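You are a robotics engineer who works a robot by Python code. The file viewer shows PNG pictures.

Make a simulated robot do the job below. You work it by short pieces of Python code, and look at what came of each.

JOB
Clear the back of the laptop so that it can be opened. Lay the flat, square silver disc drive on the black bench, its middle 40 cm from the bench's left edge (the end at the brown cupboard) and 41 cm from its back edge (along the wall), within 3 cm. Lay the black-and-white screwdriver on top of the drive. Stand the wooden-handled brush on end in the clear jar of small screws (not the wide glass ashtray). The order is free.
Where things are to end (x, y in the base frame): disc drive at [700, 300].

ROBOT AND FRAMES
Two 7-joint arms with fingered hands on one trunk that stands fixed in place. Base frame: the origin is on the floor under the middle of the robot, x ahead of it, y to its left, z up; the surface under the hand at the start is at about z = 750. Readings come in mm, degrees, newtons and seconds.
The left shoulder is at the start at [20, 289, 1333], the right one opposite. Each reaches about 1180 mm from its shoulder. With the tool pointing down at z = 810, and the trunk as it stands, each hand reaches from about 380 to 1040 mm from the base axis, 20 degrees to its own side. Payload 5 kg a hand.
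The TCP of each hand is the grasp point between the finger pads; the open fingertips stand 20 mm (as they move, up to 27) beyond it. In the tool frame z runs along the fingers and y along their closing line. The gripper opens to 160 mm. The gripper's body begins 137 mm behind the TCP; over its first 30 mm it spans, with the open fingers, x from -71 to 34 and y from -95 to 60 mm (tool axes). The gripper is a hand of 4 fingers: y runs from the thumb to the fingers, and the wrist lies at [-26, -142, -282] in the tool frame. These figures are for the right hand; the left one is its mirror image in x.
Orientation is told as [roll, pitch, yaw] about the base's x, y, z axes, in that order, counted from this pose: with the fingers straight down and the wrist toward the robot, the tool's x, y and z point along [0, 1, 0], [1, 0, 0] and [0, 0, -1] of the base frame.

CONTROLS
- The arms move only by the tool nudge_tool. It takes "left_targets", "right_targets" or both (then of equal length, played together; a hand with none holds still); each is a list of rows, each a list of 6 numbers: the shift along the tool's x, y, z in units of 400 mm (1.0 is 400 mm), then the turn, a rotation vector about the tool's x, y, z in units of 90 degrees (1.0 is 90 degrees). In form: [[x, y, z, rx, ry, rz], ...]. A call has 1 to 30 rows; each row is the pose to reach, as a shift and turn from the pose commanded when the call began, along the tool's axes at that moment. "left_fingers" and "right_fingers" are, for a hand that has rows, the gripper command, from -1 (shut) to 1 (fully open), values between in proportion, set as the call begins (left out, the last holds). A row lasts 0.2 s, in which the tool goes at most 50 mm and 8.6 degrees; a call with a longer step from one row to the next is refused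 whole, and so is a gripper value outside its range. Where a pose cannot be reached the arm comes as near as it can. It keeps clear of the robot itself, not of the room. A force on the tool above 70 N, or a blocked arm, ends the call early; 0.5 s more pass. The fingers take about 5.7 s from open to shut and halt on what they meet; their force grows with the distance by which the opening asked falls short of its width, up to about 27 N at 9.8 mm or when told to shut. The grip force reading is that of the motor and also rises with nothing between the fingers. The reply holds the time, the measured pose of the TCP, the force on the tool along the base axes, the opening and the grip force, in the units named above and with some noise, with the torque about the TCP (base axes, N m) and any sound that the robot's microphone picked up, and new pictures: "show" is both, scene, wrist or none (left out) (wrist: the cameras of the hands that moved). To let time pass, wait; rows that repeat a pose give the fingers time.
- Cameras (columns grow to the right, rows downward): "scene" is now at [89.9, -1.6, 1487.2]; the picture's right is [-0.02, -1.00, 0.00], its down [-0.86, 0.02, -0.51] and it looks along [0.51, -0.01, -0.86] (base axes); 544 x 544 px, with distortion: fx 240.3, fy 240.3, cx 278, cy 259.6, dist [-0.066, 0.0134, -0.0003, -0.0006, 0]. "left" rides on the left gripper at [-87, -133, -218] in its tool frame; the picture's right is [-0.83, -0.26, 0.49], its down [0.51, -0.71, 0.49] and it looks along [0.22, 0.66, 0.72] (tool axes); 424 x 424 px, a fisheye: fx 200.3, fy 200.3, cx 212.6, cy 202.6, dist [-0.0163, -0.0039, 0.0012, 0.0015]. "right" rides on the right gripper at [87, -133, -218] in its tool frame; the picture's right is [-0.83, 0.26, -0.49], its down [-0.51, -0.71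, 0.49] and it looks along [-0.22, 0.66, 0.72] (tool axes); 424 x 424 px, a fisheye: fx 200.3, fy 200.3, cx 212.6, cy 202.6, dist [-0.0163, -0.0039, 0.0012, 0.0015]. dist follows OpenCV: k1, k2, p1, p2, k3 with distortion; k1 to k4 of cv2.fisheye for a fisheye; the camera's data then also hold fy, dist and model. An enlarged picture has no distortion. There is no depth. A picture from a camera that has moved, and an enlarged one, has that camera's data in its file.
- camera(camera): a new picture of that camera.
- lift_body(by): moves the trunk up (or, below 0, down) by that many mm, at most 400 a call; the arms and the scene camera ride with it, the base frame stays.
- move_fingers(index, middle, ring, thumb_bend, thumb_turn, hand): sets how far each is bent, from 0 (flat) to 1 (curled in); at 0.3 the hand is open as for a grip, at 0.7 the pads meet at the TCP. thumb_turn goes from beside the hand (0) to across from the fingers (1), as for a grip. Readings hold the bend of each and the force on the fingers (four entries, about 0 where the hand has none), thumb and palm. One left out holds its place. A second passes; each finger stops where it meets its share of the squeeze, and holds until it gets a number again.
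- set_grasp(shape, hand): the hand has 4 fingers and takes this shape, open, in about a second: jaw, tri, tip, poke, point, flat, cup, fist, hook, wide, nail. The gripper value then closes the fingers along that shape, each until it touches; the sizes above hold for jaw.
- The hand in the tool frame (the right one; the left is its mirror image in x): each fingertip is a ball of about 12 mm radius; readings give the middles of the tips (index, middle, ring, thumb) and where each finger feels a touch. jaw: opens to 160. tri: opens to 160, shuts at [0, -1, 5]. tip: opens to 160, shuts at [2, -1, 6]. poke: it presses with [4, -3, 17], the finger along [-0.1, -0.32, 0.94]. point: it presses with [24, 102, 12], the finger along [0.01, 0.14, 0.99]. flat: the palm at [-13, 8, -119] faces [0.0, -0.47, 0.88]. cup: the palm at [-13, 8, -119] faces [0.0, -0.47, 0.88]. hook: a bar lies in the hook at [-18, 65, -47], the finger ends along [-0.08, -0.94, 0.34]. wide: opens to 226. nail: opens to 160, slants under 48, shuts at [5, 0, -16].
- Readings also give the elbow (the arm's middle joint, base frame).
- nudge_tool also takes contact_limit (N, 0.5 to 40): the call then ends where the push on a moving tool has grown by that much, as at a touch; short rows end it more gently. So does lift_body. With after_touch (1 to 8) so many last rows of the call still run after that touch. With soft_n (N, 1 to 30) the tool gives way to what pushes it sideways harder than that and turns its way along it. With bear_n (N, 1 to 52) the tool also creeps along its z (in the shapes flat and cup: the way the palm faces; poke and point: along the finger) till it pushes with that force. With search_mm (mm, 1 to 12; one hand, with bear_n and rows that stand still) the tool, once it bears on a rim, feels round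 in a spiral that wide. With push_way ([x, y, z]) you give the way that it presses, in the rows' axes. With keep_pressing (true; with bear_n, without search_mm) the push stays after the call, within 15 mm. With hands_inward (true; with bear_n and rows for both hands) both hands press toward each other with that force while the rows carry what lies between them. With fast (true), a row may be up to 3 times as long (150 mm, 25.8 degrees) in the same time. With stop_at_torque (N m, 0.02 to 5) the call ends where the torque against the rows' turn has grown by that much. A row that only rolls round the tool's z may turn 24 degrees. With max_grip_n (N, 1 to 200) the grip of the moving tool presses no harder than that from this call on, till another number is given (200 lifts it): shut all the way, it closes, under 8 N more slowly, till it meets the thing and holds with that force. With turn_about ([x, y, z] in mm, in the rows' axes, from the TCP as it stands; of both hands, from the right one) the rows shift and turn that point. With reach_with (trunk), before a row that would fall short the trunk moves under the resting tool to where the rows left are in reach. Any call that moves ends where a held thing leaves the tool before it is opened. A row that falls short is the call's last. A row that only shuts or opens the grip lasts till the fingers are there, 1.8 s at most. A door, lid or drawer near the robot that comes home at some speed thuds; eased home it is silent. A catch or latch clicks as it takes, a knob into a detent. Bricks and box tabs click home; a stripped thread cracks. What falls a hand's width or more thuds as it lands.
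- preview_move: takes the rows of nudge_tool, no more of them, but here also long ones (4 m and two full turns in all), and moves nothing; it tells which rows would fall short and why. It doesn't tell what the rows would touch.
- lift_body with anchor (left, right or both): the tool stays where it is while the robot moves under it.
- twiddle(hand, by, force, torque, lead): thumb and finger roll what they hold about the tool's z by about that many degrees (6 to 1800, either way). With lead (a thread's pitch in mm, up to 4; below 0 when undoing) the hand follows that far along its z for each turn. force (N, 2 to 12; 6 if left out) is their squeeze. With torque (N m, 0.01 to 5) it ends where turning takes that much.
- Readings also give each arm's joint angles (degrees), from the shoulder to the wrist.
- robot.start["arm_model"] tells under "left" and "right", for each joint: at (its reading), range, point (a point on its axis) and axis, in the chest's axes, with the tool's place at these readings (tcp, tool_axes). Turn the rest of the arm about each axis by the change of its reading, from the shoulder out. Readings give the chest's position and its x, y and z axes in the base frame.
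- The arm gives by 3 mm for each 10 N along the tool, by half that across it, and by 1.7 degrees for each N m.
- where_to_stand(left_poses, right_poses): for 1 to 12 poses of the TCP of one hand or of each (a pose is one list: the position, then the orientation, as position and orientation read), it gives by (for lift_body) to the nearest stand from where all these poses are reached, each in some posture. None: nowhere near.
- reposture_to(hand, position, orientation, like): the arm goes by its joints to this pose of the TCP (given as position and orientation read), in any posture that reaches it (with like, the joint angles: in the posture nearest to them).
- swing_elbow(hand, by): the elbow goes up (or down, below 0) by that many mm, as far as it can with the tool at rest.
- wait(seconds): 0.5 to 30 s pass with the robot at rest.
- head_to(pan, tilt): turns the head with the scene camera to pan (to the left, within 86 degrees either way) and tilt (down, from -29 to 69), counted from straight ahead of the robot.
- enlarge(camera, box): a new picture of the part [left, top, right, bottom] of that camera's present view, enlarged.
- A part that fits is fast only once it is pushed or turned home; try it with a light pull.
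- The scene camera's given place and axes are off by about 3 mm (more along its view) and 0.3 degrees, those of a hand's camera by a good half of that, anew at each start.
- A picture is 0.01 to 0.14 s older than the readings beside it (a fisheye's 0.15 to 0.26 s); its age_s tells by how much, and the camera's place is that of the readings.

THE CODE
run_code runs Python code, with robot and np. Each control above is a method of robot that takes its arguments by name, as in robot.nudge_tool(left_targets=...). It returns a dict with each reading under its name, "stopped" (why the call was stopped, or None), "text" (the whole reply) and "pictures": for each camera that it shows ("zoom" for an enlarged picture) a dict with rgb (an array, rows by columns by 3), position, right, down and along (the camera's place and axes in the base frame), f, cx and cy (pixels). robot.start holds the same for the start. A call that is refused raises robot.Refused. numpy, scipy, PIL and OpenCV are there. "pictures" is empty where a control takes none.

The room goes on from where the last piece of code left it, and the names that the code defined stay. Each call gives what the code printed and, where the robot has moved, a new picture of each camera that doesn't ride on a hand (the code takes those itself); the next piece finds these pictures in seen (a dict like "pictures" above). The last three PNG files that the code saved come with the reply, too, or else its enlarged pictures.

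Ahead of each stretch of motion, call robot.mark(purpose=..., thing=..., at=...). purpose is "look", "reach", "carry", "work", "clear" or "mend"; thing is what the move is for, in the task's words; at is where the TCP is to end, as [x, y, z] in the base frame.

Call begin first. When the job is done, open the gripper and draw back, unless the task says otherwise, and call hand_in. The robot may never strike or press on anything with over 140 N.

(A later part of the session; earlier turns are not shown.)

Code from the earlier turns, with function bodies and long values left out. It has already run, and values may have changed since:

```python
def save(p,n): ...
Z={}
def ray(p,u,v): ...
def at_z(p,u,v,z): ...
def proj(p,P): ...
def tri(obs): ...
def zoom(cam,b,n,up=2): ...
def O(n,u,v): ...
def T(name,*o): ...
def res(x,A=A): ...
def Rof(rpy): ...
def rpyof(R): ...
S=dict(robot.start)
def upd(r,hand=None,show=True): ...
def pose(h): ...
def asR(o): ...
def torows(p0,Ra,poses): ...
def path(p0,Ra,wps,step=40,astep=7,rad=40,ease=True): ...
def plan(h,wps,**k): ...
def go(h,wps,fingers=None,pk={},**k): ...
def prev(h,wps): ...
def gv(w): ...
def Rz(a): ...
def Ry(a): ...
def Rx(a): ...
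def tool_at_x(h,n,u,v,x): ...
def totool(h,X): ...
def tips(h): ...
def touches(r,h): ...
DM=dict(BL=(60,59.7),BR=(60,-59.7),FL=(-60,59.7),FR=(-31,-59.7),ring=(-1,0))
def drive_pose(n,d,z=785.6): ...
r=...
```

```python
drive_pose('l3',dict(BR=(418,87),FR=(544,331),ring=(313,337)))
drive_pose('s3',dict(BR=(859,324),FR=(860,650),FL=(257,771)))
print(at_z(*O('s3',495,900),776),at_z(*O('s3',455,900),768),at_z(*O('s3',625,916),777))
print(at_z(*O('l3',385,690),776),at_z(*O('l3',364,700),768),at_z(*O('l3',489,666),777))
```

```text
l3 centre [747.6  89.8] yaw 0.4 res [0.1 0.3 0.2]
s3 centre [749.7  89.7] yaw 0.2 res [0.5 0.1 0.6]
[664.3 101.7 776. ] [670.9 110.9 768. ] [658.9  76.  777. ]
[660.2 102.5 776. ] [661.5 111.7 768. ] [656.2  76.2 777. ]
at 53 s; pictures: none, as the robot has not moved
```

```python
robot.mark(purpose='work',thing='silver disc drive',at=[751,102,797])
r=upd(robot.nudge_tool(left_targets=[[d/400,0,0,0,0,0] for d in [2,4.5,6]]),'left')
tips('left');touches(r,'left')
robot.mark(purpose='reach',thing='silver disc drive',at=[751,136,787])
p0,Ra=pose('left')
rows=[[0,0,-d/400,0,0,0] for d in [0.3,1,2,3,4]]
rows+=[[ (p[1]-p0[1])/400,0,-4/400,0,0,0] for p,_ in path(p0,Ra,[([p0[0],134,p0[2]],Ra)],step=8)]
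r=upd(robot.nudge_tool(left_targets=rows,left_fingers=gv(140)),'left')
tips('left');touches(r,'left')
zoom('left',[165,160,325,325],'l3')
zoom('scene',[222,180,278,236],'s3')
```

```text
t 54.4 stopped None
   left_position [751.5, 100.3, 799.5]
   left_orientation [-0.4, -0.9, 0.1]
   left_contact_force [-0.4, -2.1, 6.0]
   left_moment [-0.04, 0.01, -0.02]
   left_grip_width 119.0
   left_finger_force 5.0
   left_shape tri
   left_bend [0.41, 0.41, 1.0, 0.39, 0.99]
   left_finger forces [2.3, 2.1, 0.1, 0.0, 5.0, 0.1]
   left_fingertips [[-15.5, 69.3, 6.8], [14.9, 71.0, 5.1], [45.4, -9.3, -99.9], [-0.1, -74.5, 4.8]]
   left_touch [[-15.4, 64.8, 14.2], [14.9, 63.7, 13.3], None, [0.3, -64.1, 12.1]]
   left_joint angles [100.0, 14.7, 39.8, 92.0, 43.9, 42.2, -67.6]
   left_elbow [454.6, 379.4, 1382.3]
   left joints allow a turn about the tool's z of [120.0, -110.0]
 tips [[820.9, 84.9, 793.9], [822.5, 115.3, 795.4], [740.6, 146.4, 898.9], [677.1, 100.0, 793.5]]
 touch [[816.5, 84.9, 786.4], [815.4, 115.2, 787.1], None, [687.6, 100.4, 786.4]]
t 58.8 stopped None
   left_position [751.0, 136.4, 799.1]
   left_orientation [-0.2, -1.0, 0.1]
   left_contact_force [-0.2, 0.6, 0.1]
   left_moment [-0.05, 0.02, -0.02]
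   left_grip_width 140.2
   left_finger_force 0.0
   left_shape tri
   left_bend [0.35, 0.35, 0.95, 0.35, 0.98]
   left_finger forces [0.0, 0.1, 0.0, 0.0, 0.0, 0.1]
   left_fingertips [[-15.4, 81.6, 6.0], [15.5, 82.7, 5.6], [45.3, -11.2, -87.0], [-0.6, -82.7, 4.9]]
   left_joint angles [101.1, 17.8, 38.1, 94.0, 41.7, 40.9, -67.1]
   left_elbow [450.8, 406.7, 1389.6]
   left joints allow a turn about the tool's z of [120.0, -120.0]
 tips [[832.7, 121.1, 794.6], [833.8, 152.0, 794.9], [738.2, 182.0, 885.7], [668.4, 135.6, 792.8]]
 touch []
l3 (424, 424) 397.6
s3 (544, 544) 2300.5
at 59 s; pictures: scene, l3.png, s3.png
```

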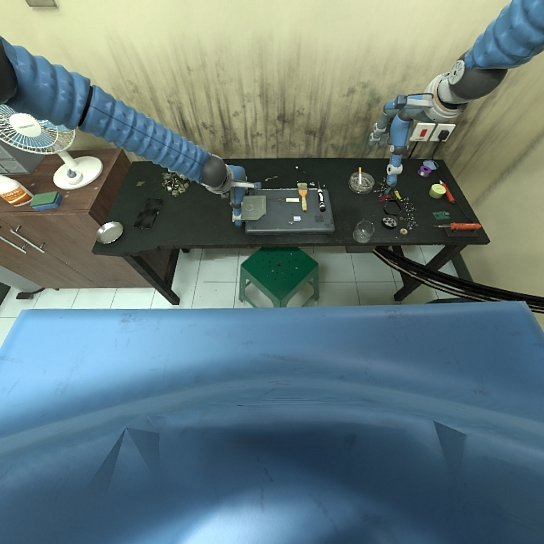

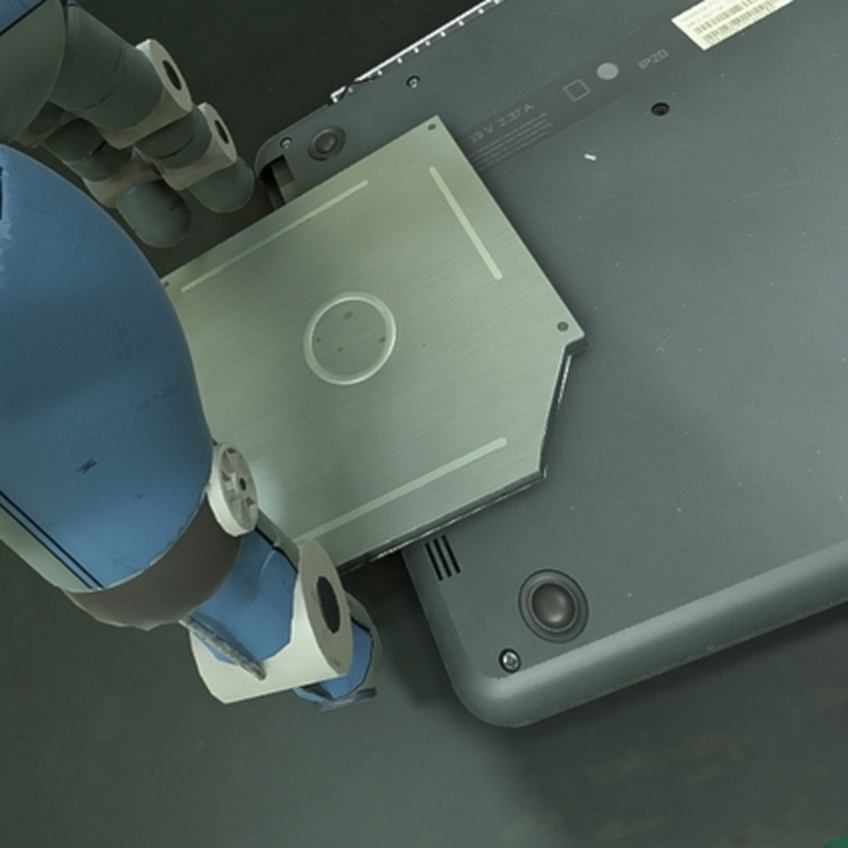

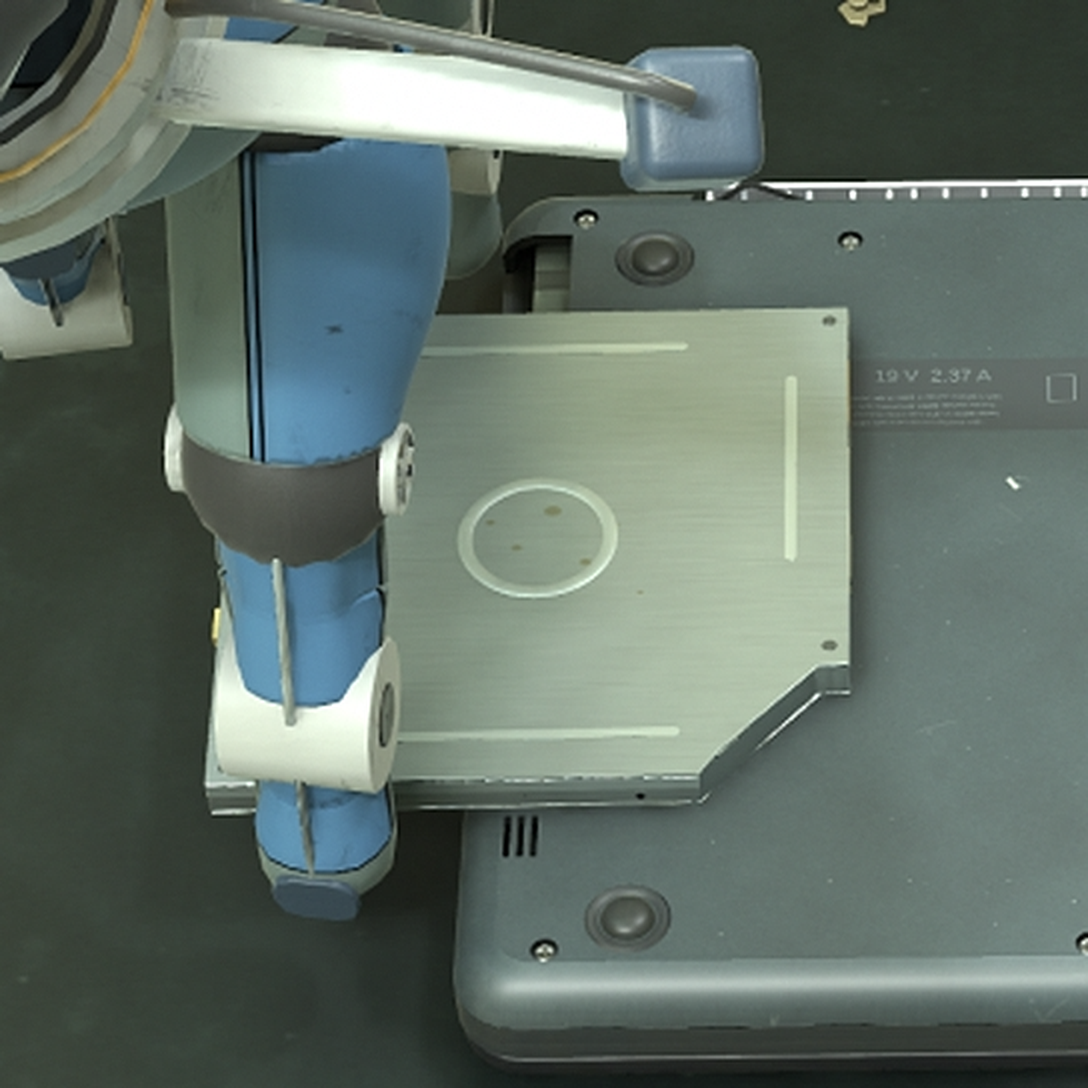

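```python
drive_pose('l3',dict(BR=(431,127),FR=(563,327),ring=(350,338),BL=(166,283)))
drive_pose('s3',dict(BR=(829,320),FR=(829,645),ring=(538,538)))
r=go('left',[([751,135.5,786.3],[8,-0.5,0.2])],pk=dict(step=3,astep=2),contact_limit=2.5)
tips('left');touches(r,'left')
if not r['stopped']:
    r=upd(robot.nudge_tool(left_targets=[[0]*6]*3,left_fingers=gv(105),max_grip_n=20),'left')
    tips('left');touches(r,'left')
zoom('left',[165,160,325,325],'l3')
zoom('right',[20,140,90,210],'r3')
```

```text
l3 centre [747.7  99.8] yaw 0.5 res [0.4 0.1 0.4 0.2]
s3 centre [751.1  96.5] yaw 0.2 res [0.5 0.1 0.4]
7 rows
t 60.5 stopped None
   left_position [751.9, 134.9, 788.0]
   left_orientation [8.2, -0.2, 0.1]
   left_contact_force [-1.0, 0.1, 0.4]
   left_moment [0.02, 0.0, -0.01]
   left_grip_width 140.2
   left_finger_force 0.0
   left_shape tri
   left_bend [0.35, 0.35, 0.95, 0.35, 0.98]
   left_finger forces [0.1, 0.0, 0.0, 0.0, 0.1, 0.0]
   left_fingertips [[-15.4, 81.6, 6.0], [15.5, 82.7, 5.6], [45.3, -11.2, -87.0], [-0.6, -82.7, 4.9]]
   left_joint angles [101.1, 11.1, 36.1, 90.7, 49.0, 46.0, -72.1]
   left_elbow [460.4, 355.2, 1389.1]
   left joints allow a turn about the tool's z of [110.0, -100.0]
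 tips [[833.6, 120.7, 780.1], [834.6, 151.2, 785.0], [740.3, 167.3, 880.5], [669.2, 134.9, 782.8]]
 touch []
t 63.0 stopped None
   left_position [751.8, 134.7, 787.7]
   left_orientation [8.2, -0.2, 0.1]
   left_contact_force [-0.5, -0.7, 1.9]
   left_mean force [-0.27, -0.17, 0.7]
   left_moment [0.01, -0.02, -0.02]
   left_grip_width 125.8
   left_finger_force 20.2
   left_shape tri
   left_bend [0.39, 0.39, 1.0, 0.38, 0.99]
   left_finger forces [9.1, 8.1, 0.0, 0.0, 18.1, 0.1]
   left_fingertips [[-15.4, 74.0, 7.1], [14.9, 73.0, 5.3], [44.8, -6.9, -104.1], [-0.7, -75.4, 5.3]]
   left_touch [[-14.7, 64.5, 7.4], [15.3, 63.9, 6.4], None, [-0.2, -64.2, 2.8]]
   left_joint angles [101.0, 11.0, 36.0, 90.7, 49.0, 45.9, -72.2]
   left_elbow [460.4, 355.2, 1389.1]
   left joints allow a turn about the tool's z of [120.0, -100.0]
 tips [[825.9, 120.6, 778.7], [824.8, 150.3, 784.8], [744.5, 164.2, 897.1], [676.4, 134.6, 782.1]]
 touch [[816.4, 121.3, 778.5], [815.7, 150.9, 783.8], None, [687.6, 134.8, 784.7]]
l3 (424, 424) 397.6
r3 (424, 424) 484.6
at 63 s; pictures: scene, l3.png, r3.png
```

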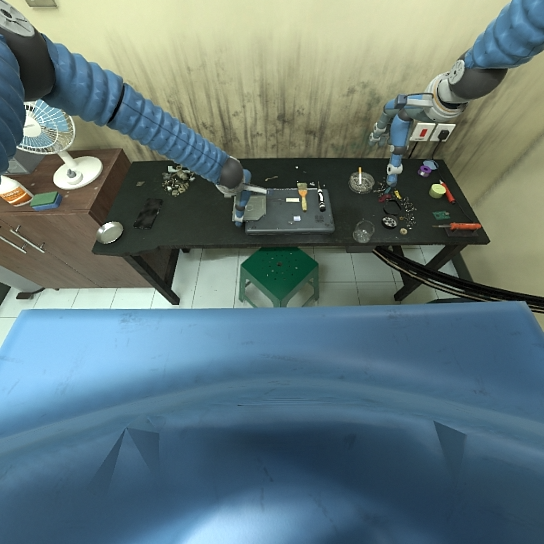

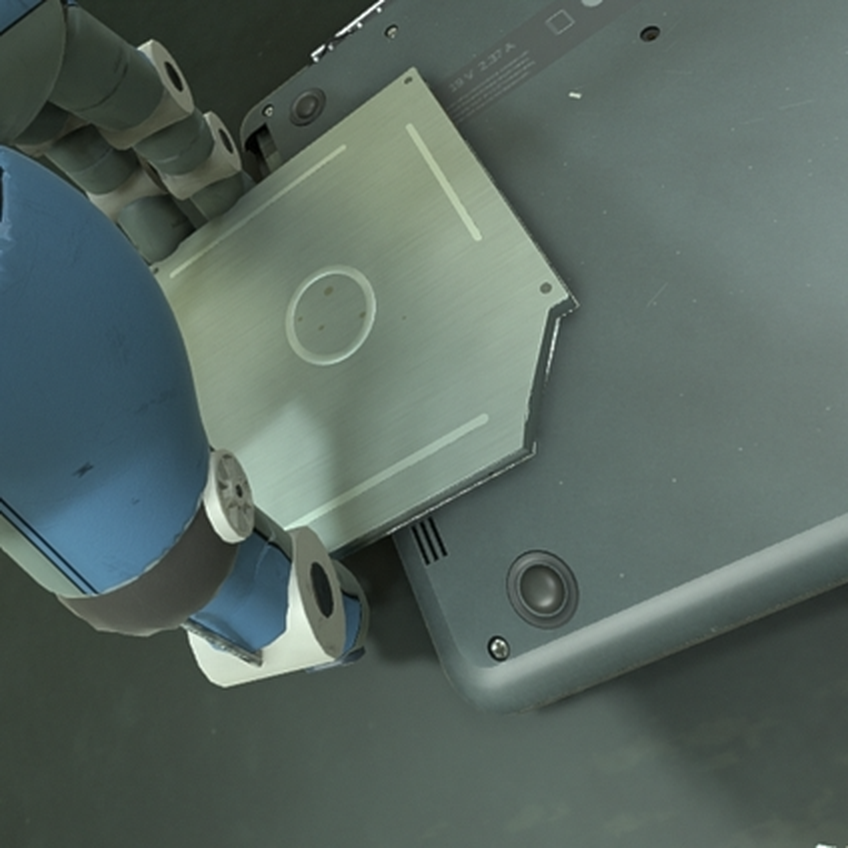

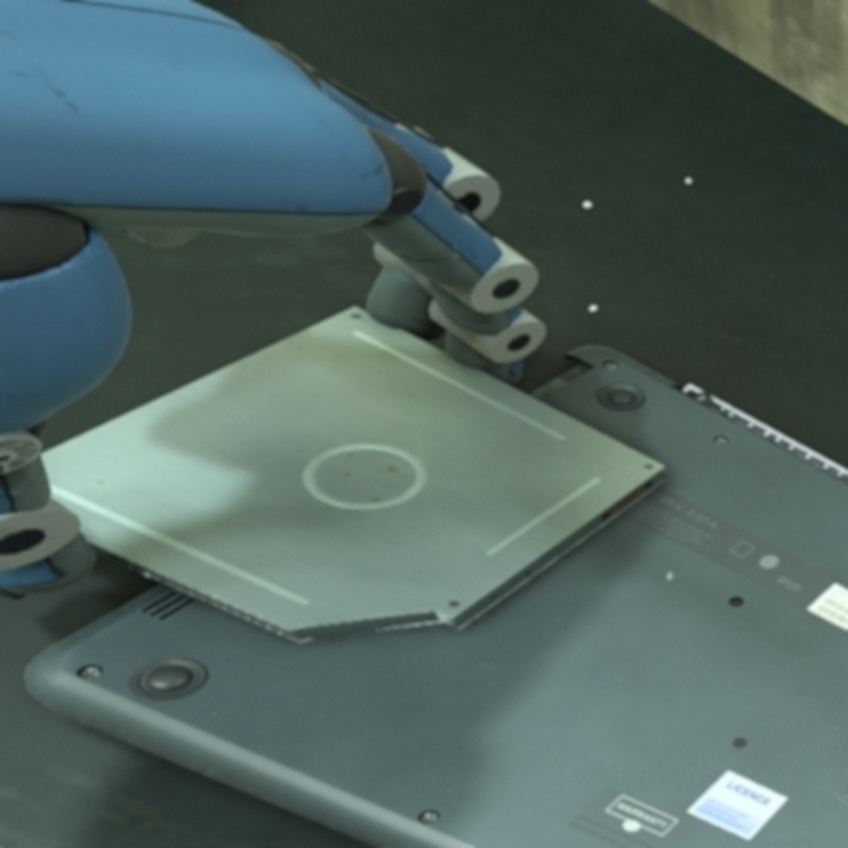

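```python
robot.mark(purpose='carry',thing='silver disc drive',at=[700,338,772])
Z['held0']=Z['l3']
r=go('left',[([751,139,803],[6,-0.2,0.1])],pk=dict(step=4.5,astep=2))
tips('left');touches(r,'left')
zoom('left',[165,160,325,325],'l3')
zoom('right',[20,140,90,210],'r3')
zoom('scene',[222,180,278,236],'s3')
```

```text
6 rows
t 64.4 stopped None
   left_position [750.4, 139.4, 801.8]
   left_orientation [6.0, -0.2, 0.1]
   left_contact_force [0.5, -0.1, -1.5]
   left_moment [0.02, 0.02, -0.02]
   left_grip_width 125.8
   left_finger_force 20.2
   left_shape tri
   left_bend [0.39, 0.39, 1.0, 0.38, 0.99]
   left_finger forces [9.5, 8.0, 0.1, 0.1, 17.5, 0.0]
   left_fingertips [[-15.4, 74.0, 7.1], [14.9, 73.0, 5.3], [44.8, -6.9, -104.1], [-0.7, -75.4, 5.3]]
   left_touch [[-14.7, 64.4, 6.5], [14.7, 63.9, 5.3], None, [0.6, -63.9, 2.9]]
   left_joint angles [102.6, 13.3, 36.3, 92.6, 48.3, 44.3, -71.7]
   left_elbow [454.1, 369.9, 1401.7]
   left joints allow a turn about the tool's z of [120.0, -110.0]
 tips [[824.5, 125.0, 793.4], [823.4, 154.9, 798.3], [743.1, 173.1, 910.0], [675.0, 139.1, 796.2]]
 touch [[814.9, 125.6, 794.0], [814.3, 154.7, 798.3], None, [686.5, 140.2, 798.8]]
l3 (424, 424) 397.6
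r3 (424, 424) 484.6
s3 (544, 544) 2300.5
at 64 s; pictures: scene, l3.png, r3.png, s3.png
```

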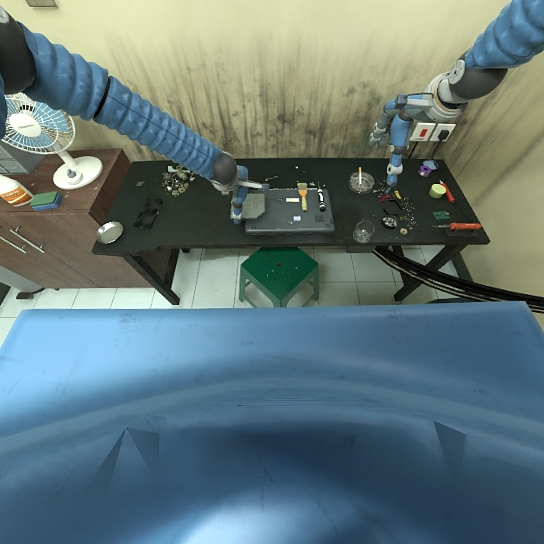

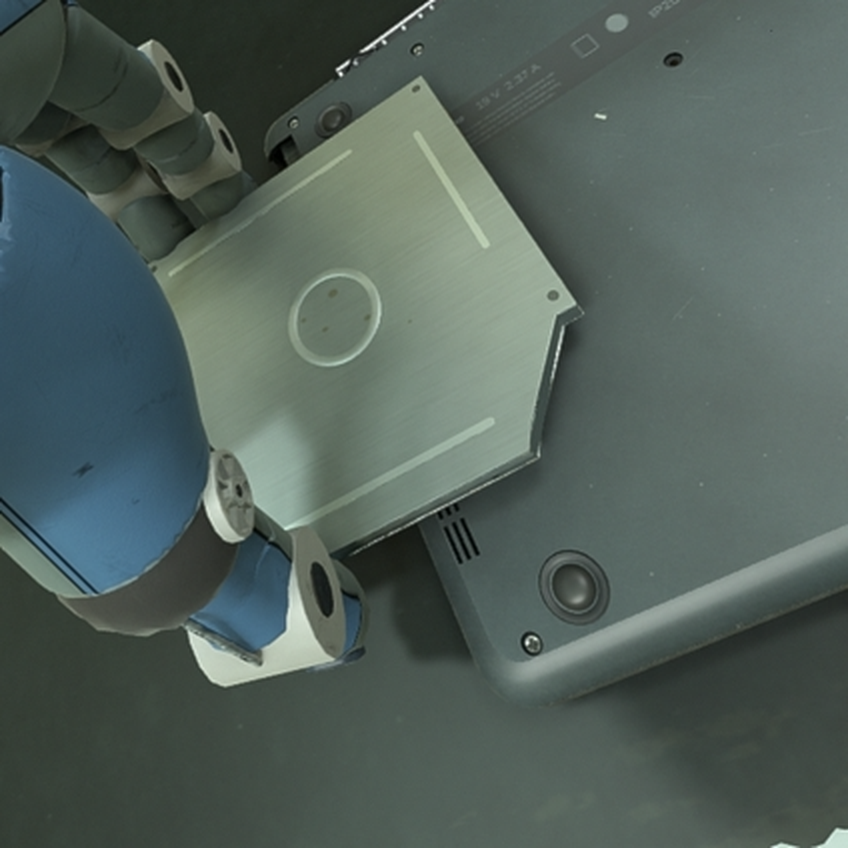

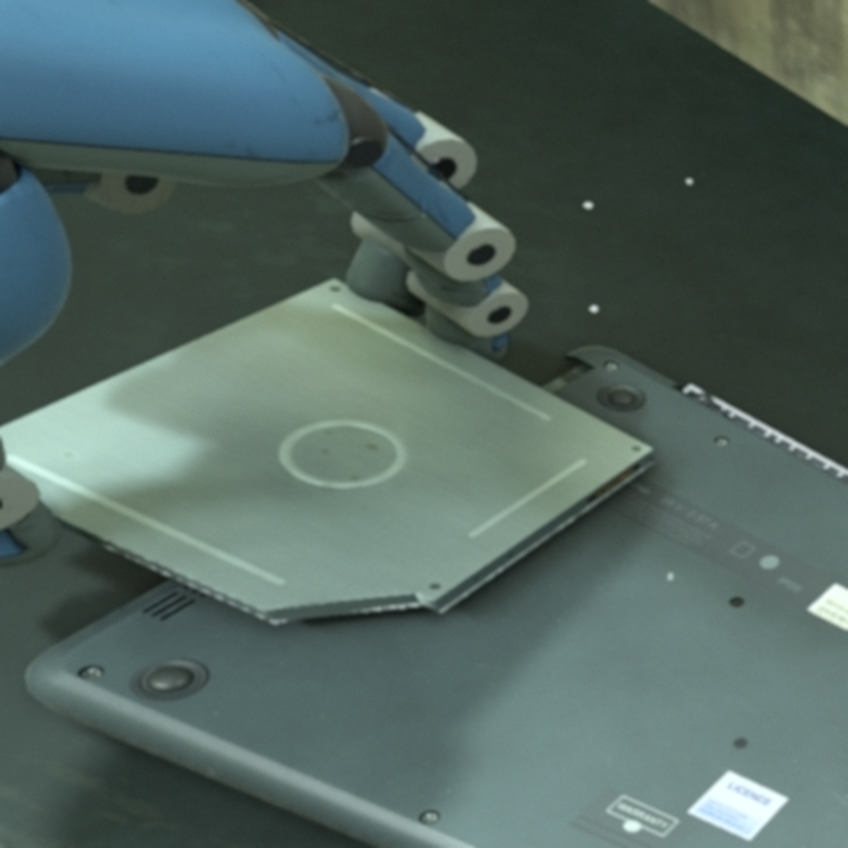

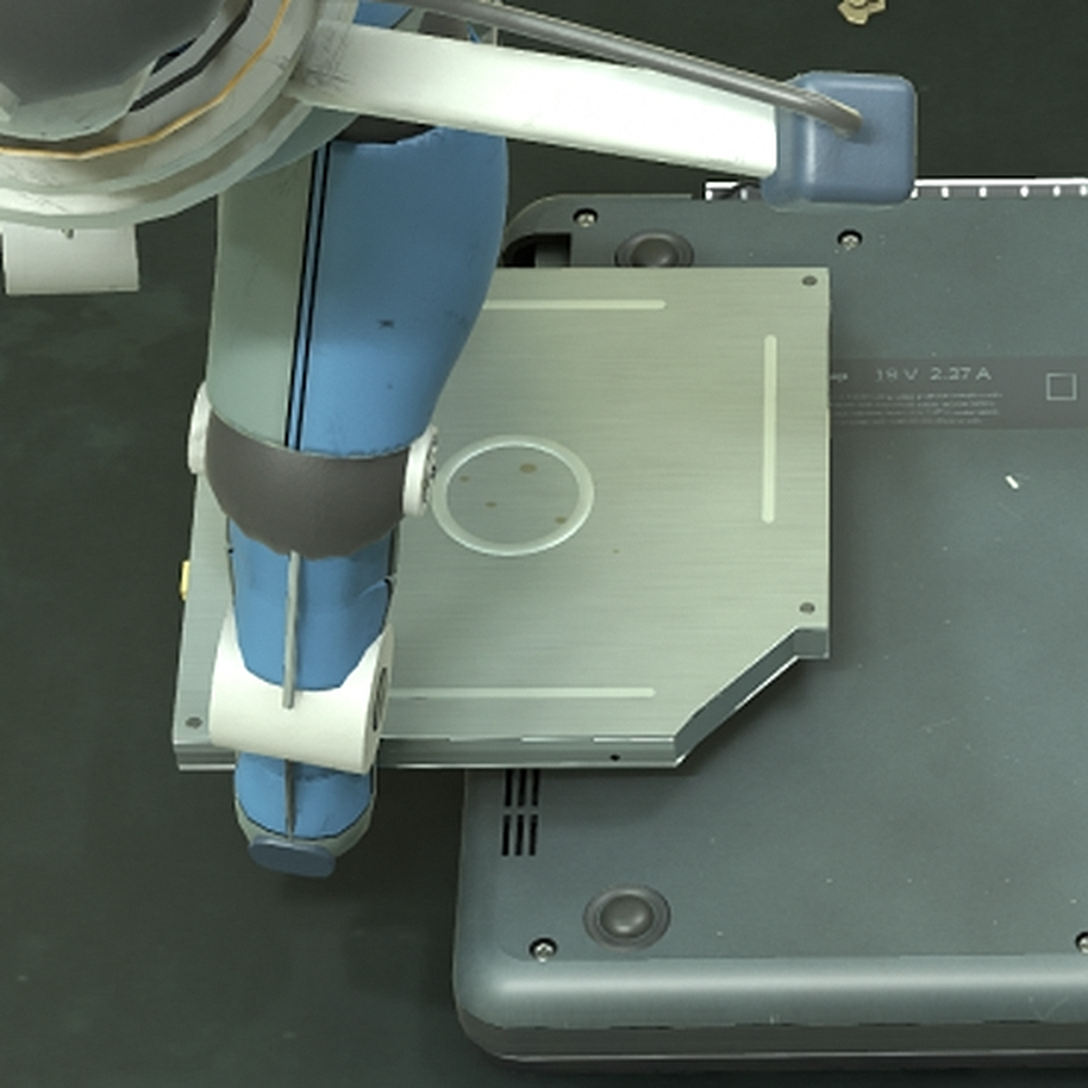

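```python
r=go('left',[([728,230,806],[6,-0.2,0]),([700,338,786],[11,-0.4,0])],pk=dict(step=22,astep=2))
tips('left');touches(r,'left')
if not r['stopped']:
    r=go('left',[([700,338,770],[11.5,-0.4,0])],pk=dict(step=2.5),contact_limit=2.5)
    tips('left');touches(r,'left')
zoom('left',[165,160,325,325],'l3')
zoom('scene',[166,190,222,246],'s3')
```

```text
12 rows
t 67.8 stopped None
   left_position [699.1, 337.5, 785.4]
   left_orientation [10.7, -0.4, 0.1]
   left_contact_force [0.2, 0.3, -0.8]
   left_moment [0.07, 0.01, 0.0]
   left_grip_width 125.7
   left_finger_force 19.7
   left_shape tri
   left_bend [0.39, 0.4, 1.0, 0.38, 0.99]
   left_finger forces [9.3, 9.0, 0.0, 0.1, 18.4, 0.0]
   left_fingertips [[-15.4, 74.0, 7.1], [16.2, 72.9, 5.9], [44.8, -6.9, -104.1], [-0.7, -75.4, 5.3]]
   left_touch [[-16.4, 64.4, 6.7], [16.4, 63.3, 5.4], None, [-0.2, -64.1, 3.5]]
   left_joint angles [105.7, 31.2, 27.8, 103.6, 31.8, 43.9, -70.7]
   left_elbow [401.8, 507.9, 1410.4]
   left joints allow a turn about the tool's z of [180.0, -200.0]
 tips [[773.2, 323.8, 776.1], [772.0, 354.6, 783.1], [691.4, 362.2, 896.0], [623.7, 337.7, 779.5]]
 touch [[763.6, 322.7, 776.2], [762.4, 354.7, 783.6], None, [635.0, 337.8, 781.5]]
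9 rows
t 70.1 stopped stopped in row 9 (left hand): the force on the tool changed by as much as was asked; the commanded pose now lies on the row's line, as far along as the tool got
   left_position [701.9, 337.2, 772.7]
   left_orientation [11.2, -0.5, 0.0]
   left_contact_force [-0.1, -0.8, -1.3]
   left_moment [0.01, -0.08, -0.01]
   left_grip_width 125.8
   left_finger_force 19.8
   left_shape tri
   left_bend [0.39, 0.4, 1.0, 0.38, 0.99]
   left_finger forces [10.2, 8.9, 0.1, 0.0, 18.5, 0.1]
   left_fingertips [[-15.4, 74.0, 7.1], [16.2, 72.9, 5.9], [44.8, -6.9, -104.1], [-0.7, -75.4, 5.3]]
   left_touch [[-15.9, 64.6, 8.2], [15.9, 63.1, 4.9], None, [-0.1, -64.2, 3.0]]
   left_joint angles [104.1, 30.2, 27.8, 102.1, 31.1, 44.0, -70.1]
   left_elbow [410.1, 498.9, 1398.6]
   left joints allow a turn about the tool's z of [150.0, -160.0]
 tips [[776.0, 323.5, 763.4], [774.8, 354.2, 770.7], [694.0, 360.9, 883.5], [626.5, 337.5, 766.7]]
 touch [[766.6, 323.2, 762.1], [765.0, 353.7, 771.5], None, [637.7, 337.7, 769.2]]
l3 (424, 424) 397.6
s3 (544, 544) 2256.6
at 70 s; pictures: scene, l3.png, s3.png
```

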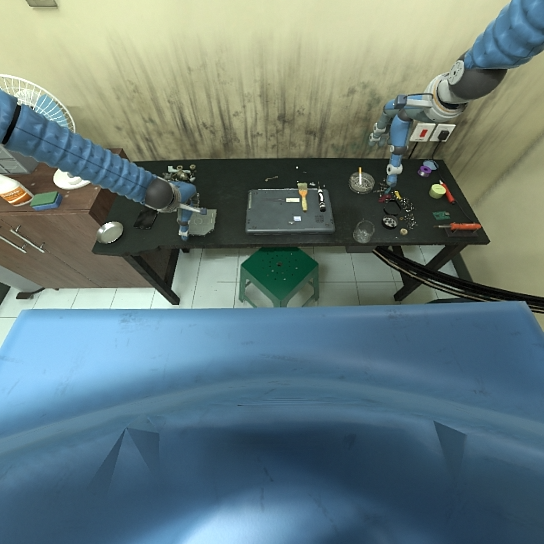

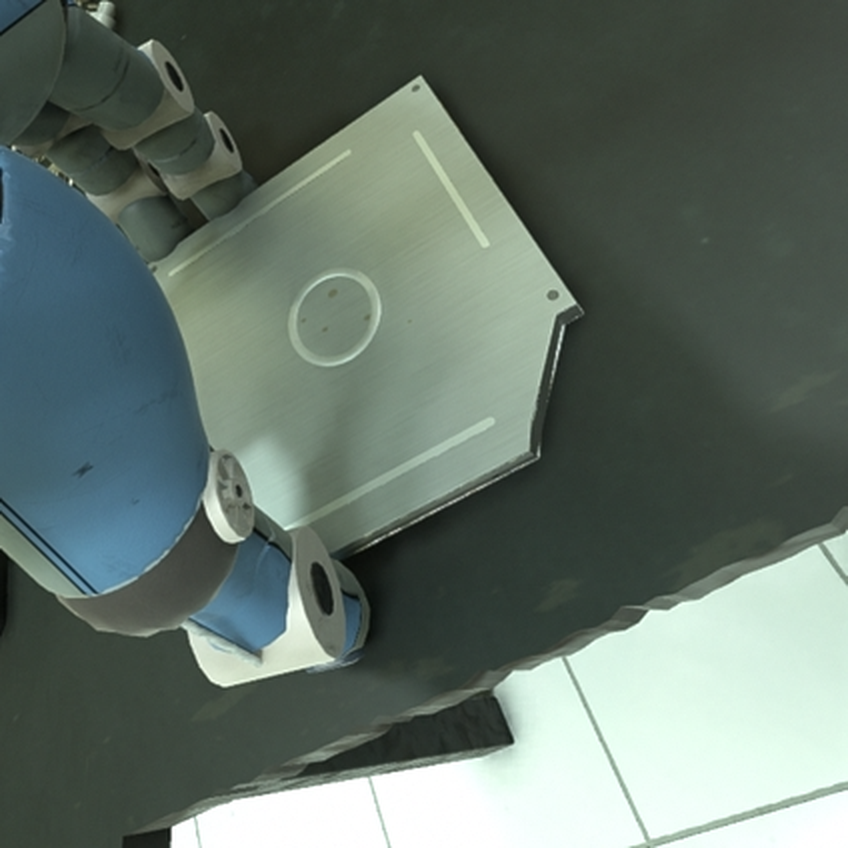

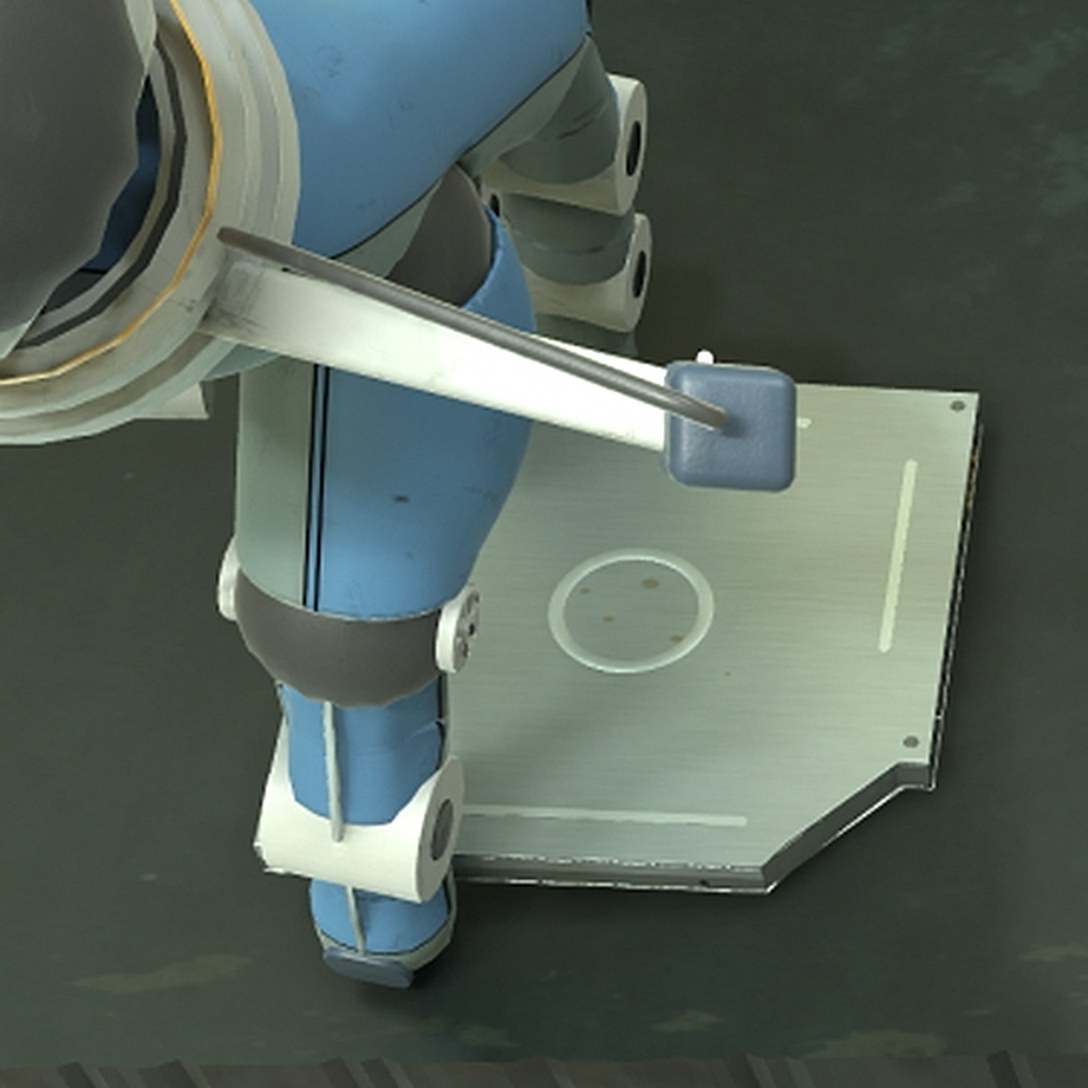

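```python
prev('left',[([700,345,830],[8,0,0]),([650,500,950],[0,0,0])])
robot.mark(purpose='clear',thing='silver disc drive',at=[650,500,950])
r=upd(robot.nudge_tool(left_targets=[[0]*6],left_fingers=gv(146)),'left')
tips('left');touches(r,'left')
zoom('left',[165,160,325,325],'l3')
if S['left_grip_width']>138 and 'left_touch' not in r or max(S['left_finger forces'])<1.5:
    r=go('left',[([701,340,840],[8,0,0]),([650,500,950],[0,0,0])],pk=dict(step=32))
zoom('scene',[166,190,222,246],'s3')
```

```text
every row is in reach
left fingertips at the last pose, as now bent (base frame): [[722.0, 484.0, 945.0], [722.0, 515.0, 946.0], [643.0, 544.0, 1056.0], [574.0, 499.0, 947.0]]
t 71.4 stopped None
   left_position [700.6, 337.8, 773.2]
   left_orientation [11.8, -0.5, 0.1]
   left_contact_force [-0.2, 0.2, -0.1]
   left_mean force [0.11, 0.17, -0.27]
   left_moment [-0.02, -0.02, 0.04]
   left_grip_width 147.3
   left_finger_force 0.1
   left_shape tri
   left_bend [0.34, 0.33, 0.96, 0.33, 0.98]
   left_finger forces [0.0, 0.0, 0.0, 0.0, 0.1, 0.1]
   left_fingertips [[-16.3, 84.5, 7.5], [14.8, 85.0, 6.0], [44.8, -11.1, -88.1], [-0.8, -85.3, 5.3]]
   left_joint angles [104.2, 29.9, 27.7, 102.2, 31.4, 44.3, -70.2]
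   left_elbow [412.2, 498.1, 1402.2]
   left joints allow a turn about the tool's z of [150.0, -160.0]
 tips [[785.2, 323.5, 763.3], [785.6, 353.7, 771.1], [688.6, 363.6, 868.5], [615.3, 338.0, 767.1]]
 touch []
l3 (424, 424) 397.6
11 rows
t 74.1 stopped None
   left_position [651.7, 500.7, 950.3]
   left_orientation [-0.3, -0.2, -0.3]
   left_contact_force [-0.5, 0.7, -0.1]
   left_moment [-0.02, -0.02, 0.0]
   left_grip_width 147.5
   left_finger_force 0.0
   left_shape tri
   left_bend [0.33, 0.33, 0.95, 0.33, 0.98]
   left_finger forces [0.0, 0.0, 0.0, 0.1, 0.1, 0.0]
   left_fingertips [[-16.3, 84.5, 7.5], [16.5, 84.8, 6.3], [45.3, -11.8, -87.9], [-0.8, -85.3, 5.3]]
   left_joint angles [140.9, 47.7, 1.3, 111.2, 43.6, 16.0, -89.2]
   left_elbow [232.9, 622.3, 1544.7]
   left joints allow a turn about the tool's z of [180.0, -360.0]
s3 (544, 544) 2256.6
at 74 s; pictures: scene, l3.png, s3.png
```

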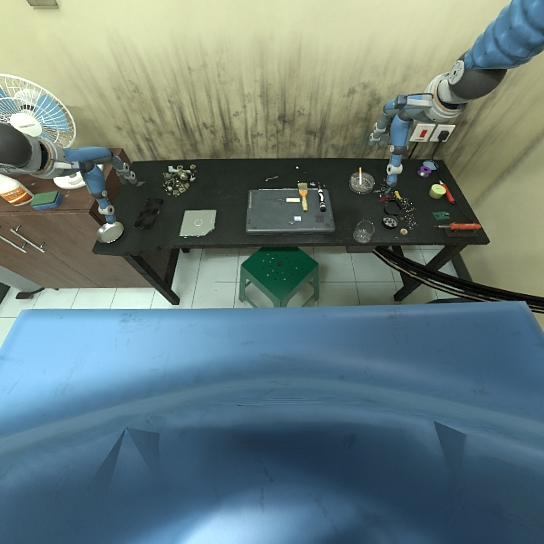

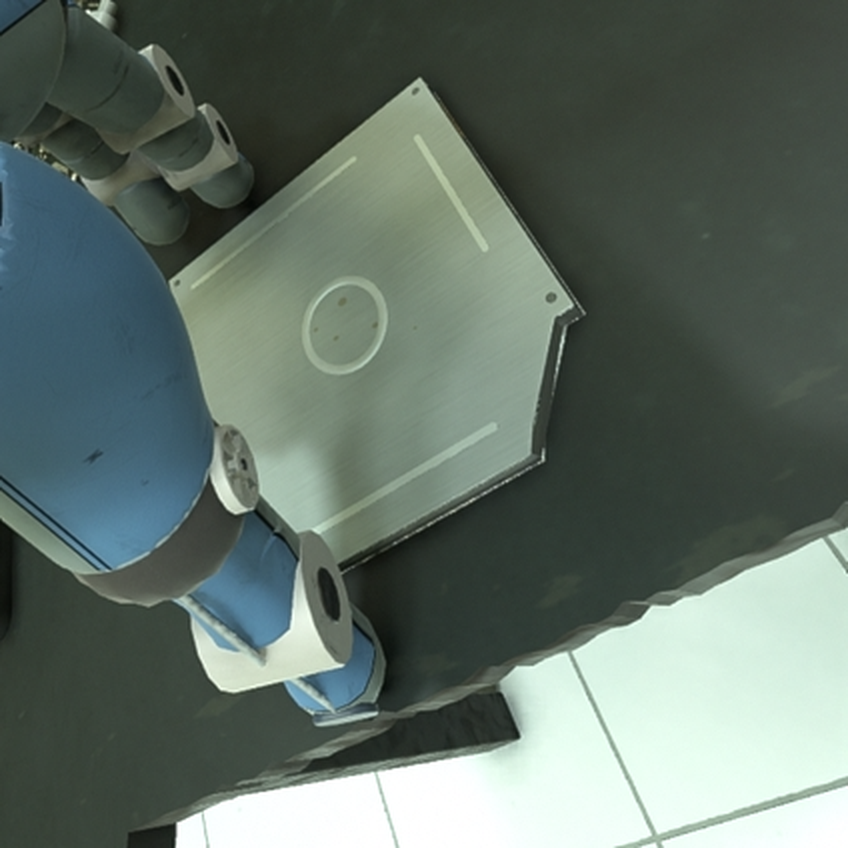

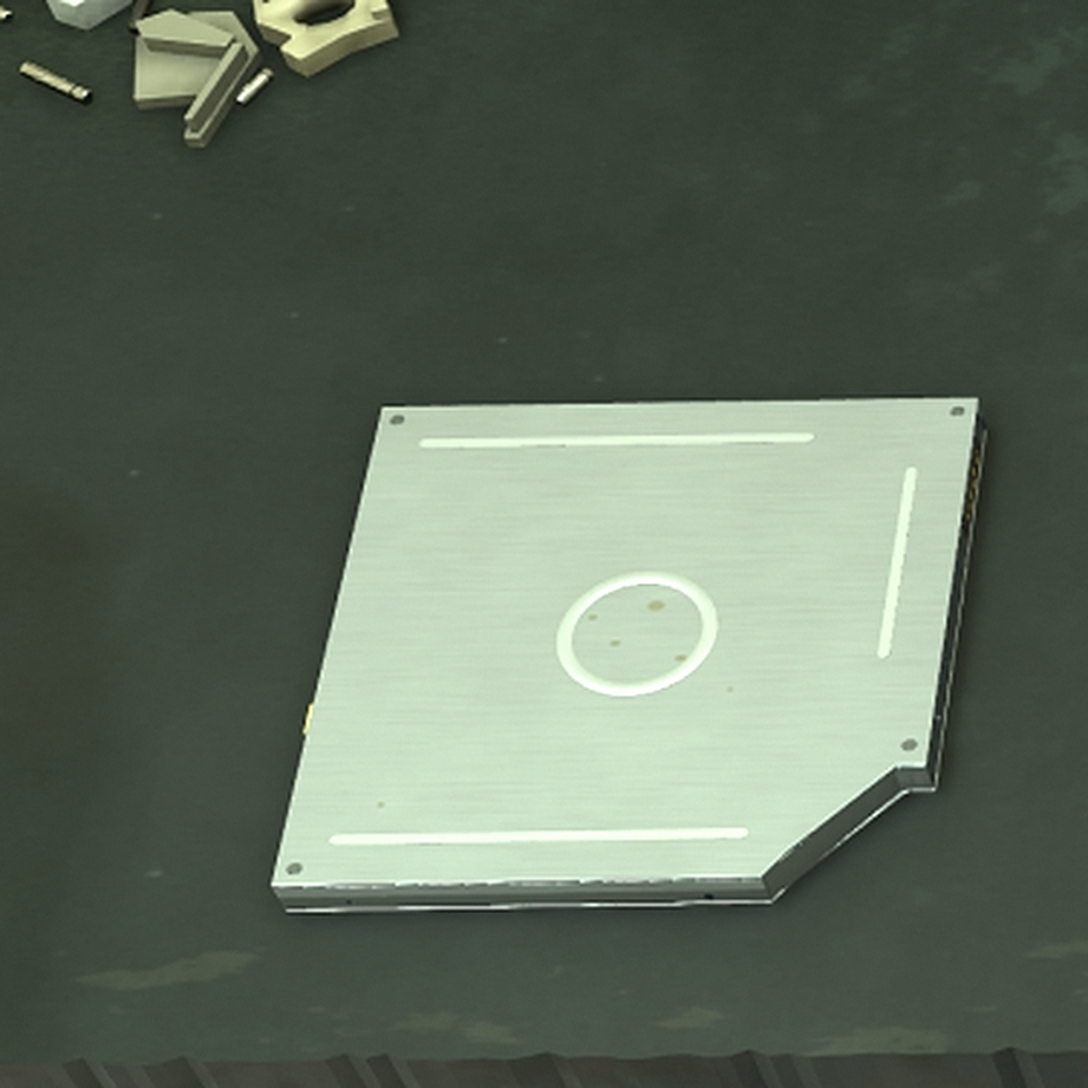

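```python
drive_pose('s3',dict(BL=(397,420),BR=(957,411),FL=(294,868),FR=(909,745)),z=759.6)
drive_pose('l3',dict(BL=(177,283),BR=(415,91),FR=(551,297),ring=(345,325)),z=759.6)
robot.mark(purpose='reach',thing='black-and-white screwdriver',at=[786,-190,797])
upd(robot.set_grasp(shape='tri',hand='right'))
r=go('right',[([780,-195,890],[0,0,80]),([786,-190,835],[0,-1,90])],fingers=gv(44),pk=dict(step=16,astep=6,rad=30))
tips('right')
zoom('right',[110,170,250,310],'r3')
zoom('scene',[290,165,346,221],'s3')
```

```text
s3 centre [701.4 299.3] yaw 0.2 res [0.3 0.4 0.6 0.2]
l3 centre [699.8 301.5] yaw 0.4 res [0.5 0.2 0.2 0.2]
20 rows
t 80.3 stopped None
   right_position [784.1, -191.7, 835.8]
   right_orientation [-0.2, -1.2, 90.0]
   right_contact_force [-0.2, 0.8, -0.4]
   right_moment [-0.03, -0.04, 0.02]
   right_grip_width 44.2
   right_finger_force 0.0
   right_shape tri
   right_bend [0.59, 0.59, 0.95, 0.59, 1.0]
   right_finger forces [0.0, 0.0, 0.0, 0.0, 0.1, 0.1]
   right_fingertips [[16.8, 34.0, 7.2], [-16.0, 33.9, 6.2], [-44.7, -10.4, -87.1], [0.0, -35.9, 4.4]]
   right_joint angles [85.6, 25.2, 62.7, 49.5, -30.3, -57.2, -89.8]
   right_elbow [431.1, -452.2, 1284.5]
   right joints allow a turn about the tool's z of [110.0, -10.0]
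 tips [[767.3, -157.6, 829.3], [800.1, -157.7, 830.4], [828.5, -203.9, 922.8], [784.1, -227.5, 830.6]]
r3 (424, 424) 496.6
s3 (544, 544) 2278.3
at 80 s; pictures: scene, r3.png, s3.png
```

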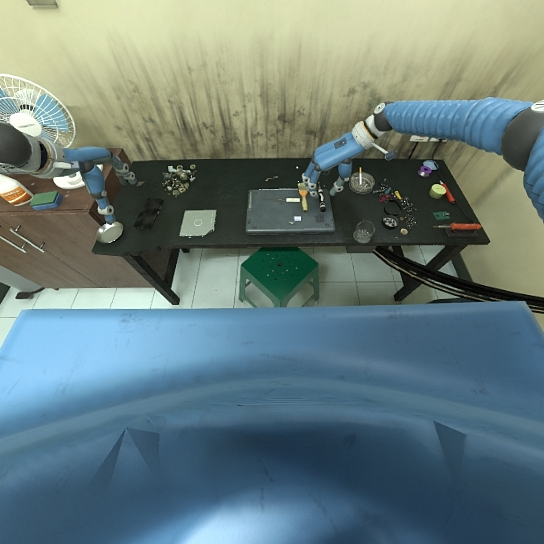

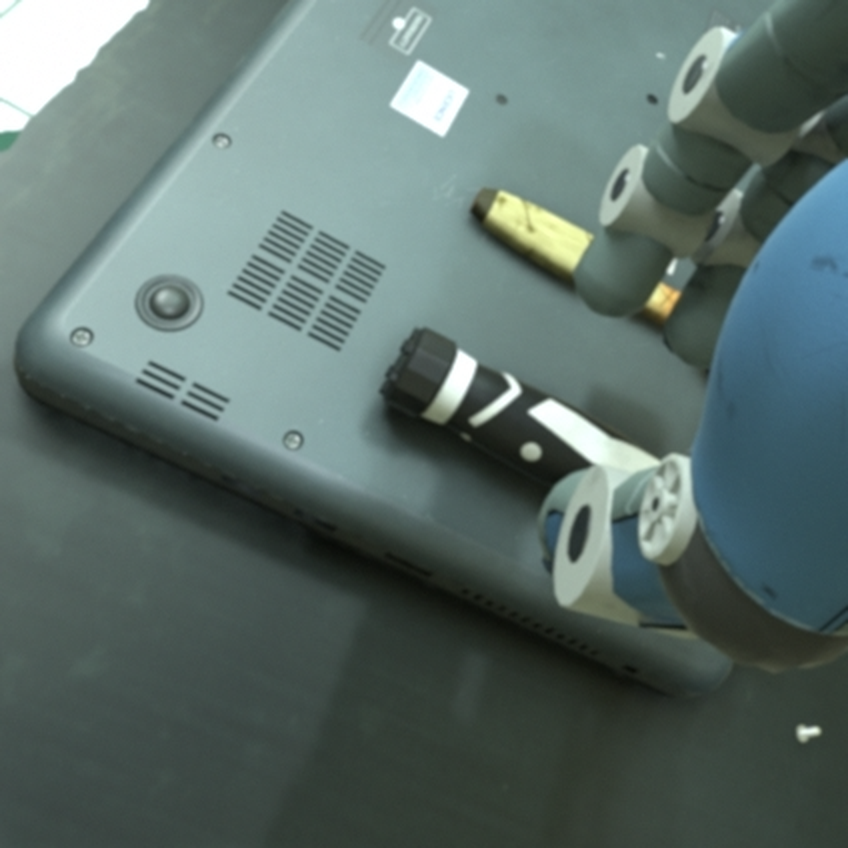

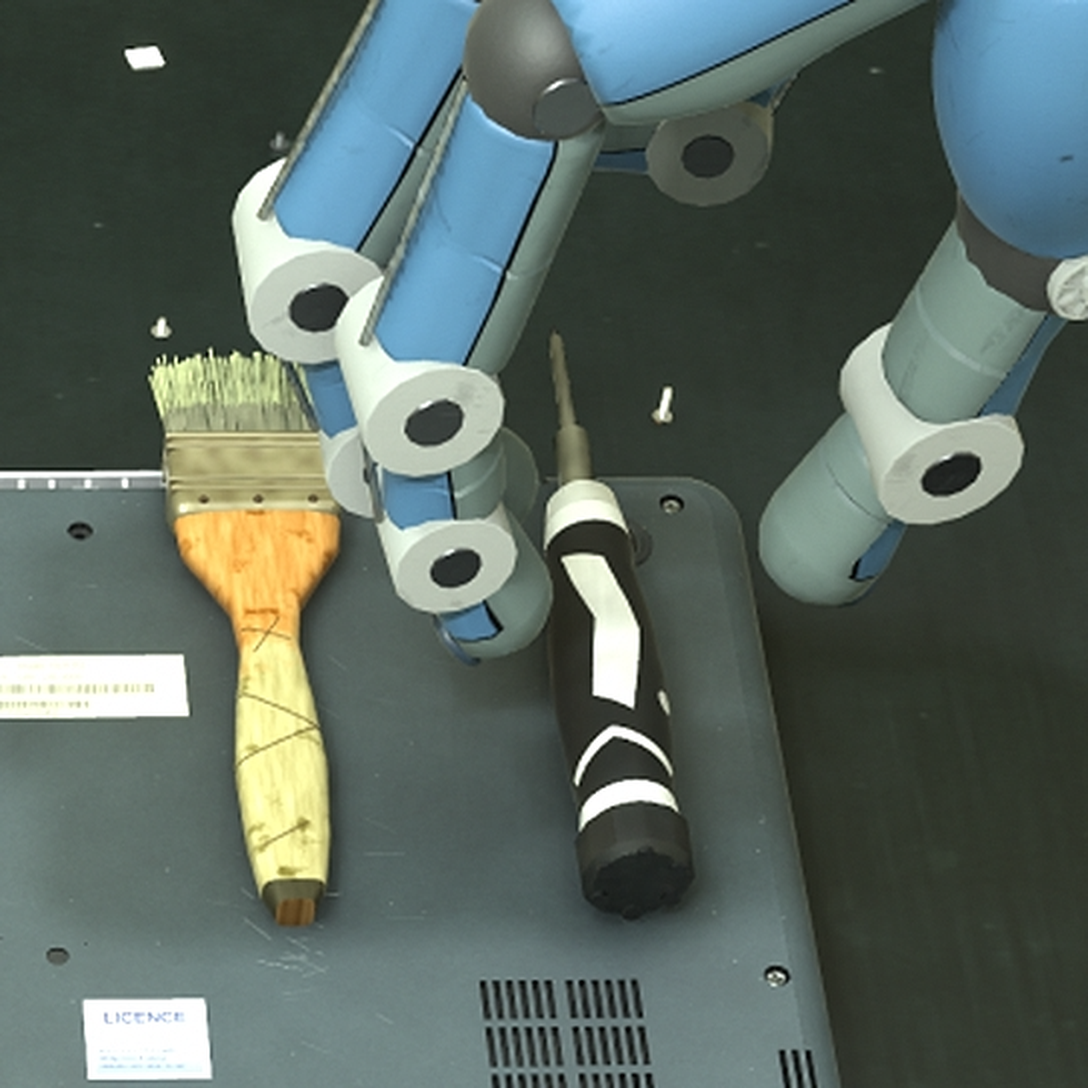

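```python
r=go('right',[([786,-189.7,812],[0,-1,90]),([786,-189.7,794],[0,-1,90])],pk=dict(step=4.5,rad=4),contact_limit=2)
tips('right');touches(r,'right')
if S['right_position'][2]<800:
    r=upd(robot.nudge_tool(right_targets=[[0]*6]*3,right_fingers=gv(6),max_grip_n=12),'right')
    tips('right');touches(r,'right')
zoom('right',[110,170,250,310],'r3')
zoom('scene',[290,165,346,221],'s3')
```

```text
12 rows
t 83.0 stopped None
   right_position [786.4, -189.3, 796.6]
   right_orientation [0.3, -0.9, 90.0]
   right_contact_force [0.6, 0.3, 1.9]
   right_moment [0.08, 0.03, -0.02]
   right_grip_width 44.2
   right_finger_force 0.1
   right_shape tri
   right_bend [0.59, 0.59, 0.95, 0.59, 1.0]
   right_finger forces [1.8, 0.0, 0.0, 0.0, 0.1, 0.0]
   right_fingertips [[16.1, 33.9, 5.9], [-16.0, 33.9, 6.2], [-44.7, -10.4, -87.1], [0.0, -35.9, 4.4]]
   right_touch [[21.5, 35.3, 20.8], None, None, None]
   right_joint angles [81.6, 22.1, 63.0, 43.2, -29.1, -58.2, -93.0]
   right_elbow [440.4, -429.9, 1256.3]
   right joints allow a turn about the tool's z of [110.0, -10.0]
 tips [[770.3, -155.3, 791.3], [802.4, -155.3, 790.8], [831.6, -201.1, 883.3], [786.4, -225.1, 791.6]]
 touch [[764.8, -153.7, 776.5], None, None, None]
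t 84.7 stopped None
   right_position [788.2, -192.7, 796.2]
   right_orientation [0.3, -0.4, 89.9]
   right_contact_force [-0.2, -3.1, 7.0]
   right_mean force [-0.6, -1.96, 5.78]
   right_moment [-0.26, 0.09, 0.03]
   right_grip_width 20.3
   right_finger_force 12.5
   right_shape tri
   right_bend [0.67, 0.67, 1.0, 0.64, 1.0]
   right_finger forces [4.7, 3.5, 0.0, 0.0, 15.2, 0.0]
   right_fingertips [[15.9, 18.9, 5.4], [-14.8, 19.6, 5.5], [-44.5, -9.5, -100.0], [0.5, -25.6, 4.8]]
   right_touch [[15.1, 8.9, 6.0], [-15.7, 9.6, 4.9], None, [2.7, -21.7, 13.1]]
   right_joint angles [81.8, 22.0, 62.6, 43.0, -29.4, -58.3, -92.6]
   right_elbow [440.8, -425.6, 1257.1]
   right joints allow a turn about the tool's z of [110.0, -10.0]
 tips [[772.3, -173.7, 791.0], [803.0, -173.1, 790.8], [833.2, -203.0, 895.9], [787.6, -218.3, 791.2]]
 touch [[773.1, -183.7, 790.3], [803.9, -183.1, 791.3], None, [785.4, -214.3, 783.0]]
r3 (424, 424) 496.6
s3 (544, 544) 2278.3
at 85 s; pictures: scene, r3.png, s3.png
```

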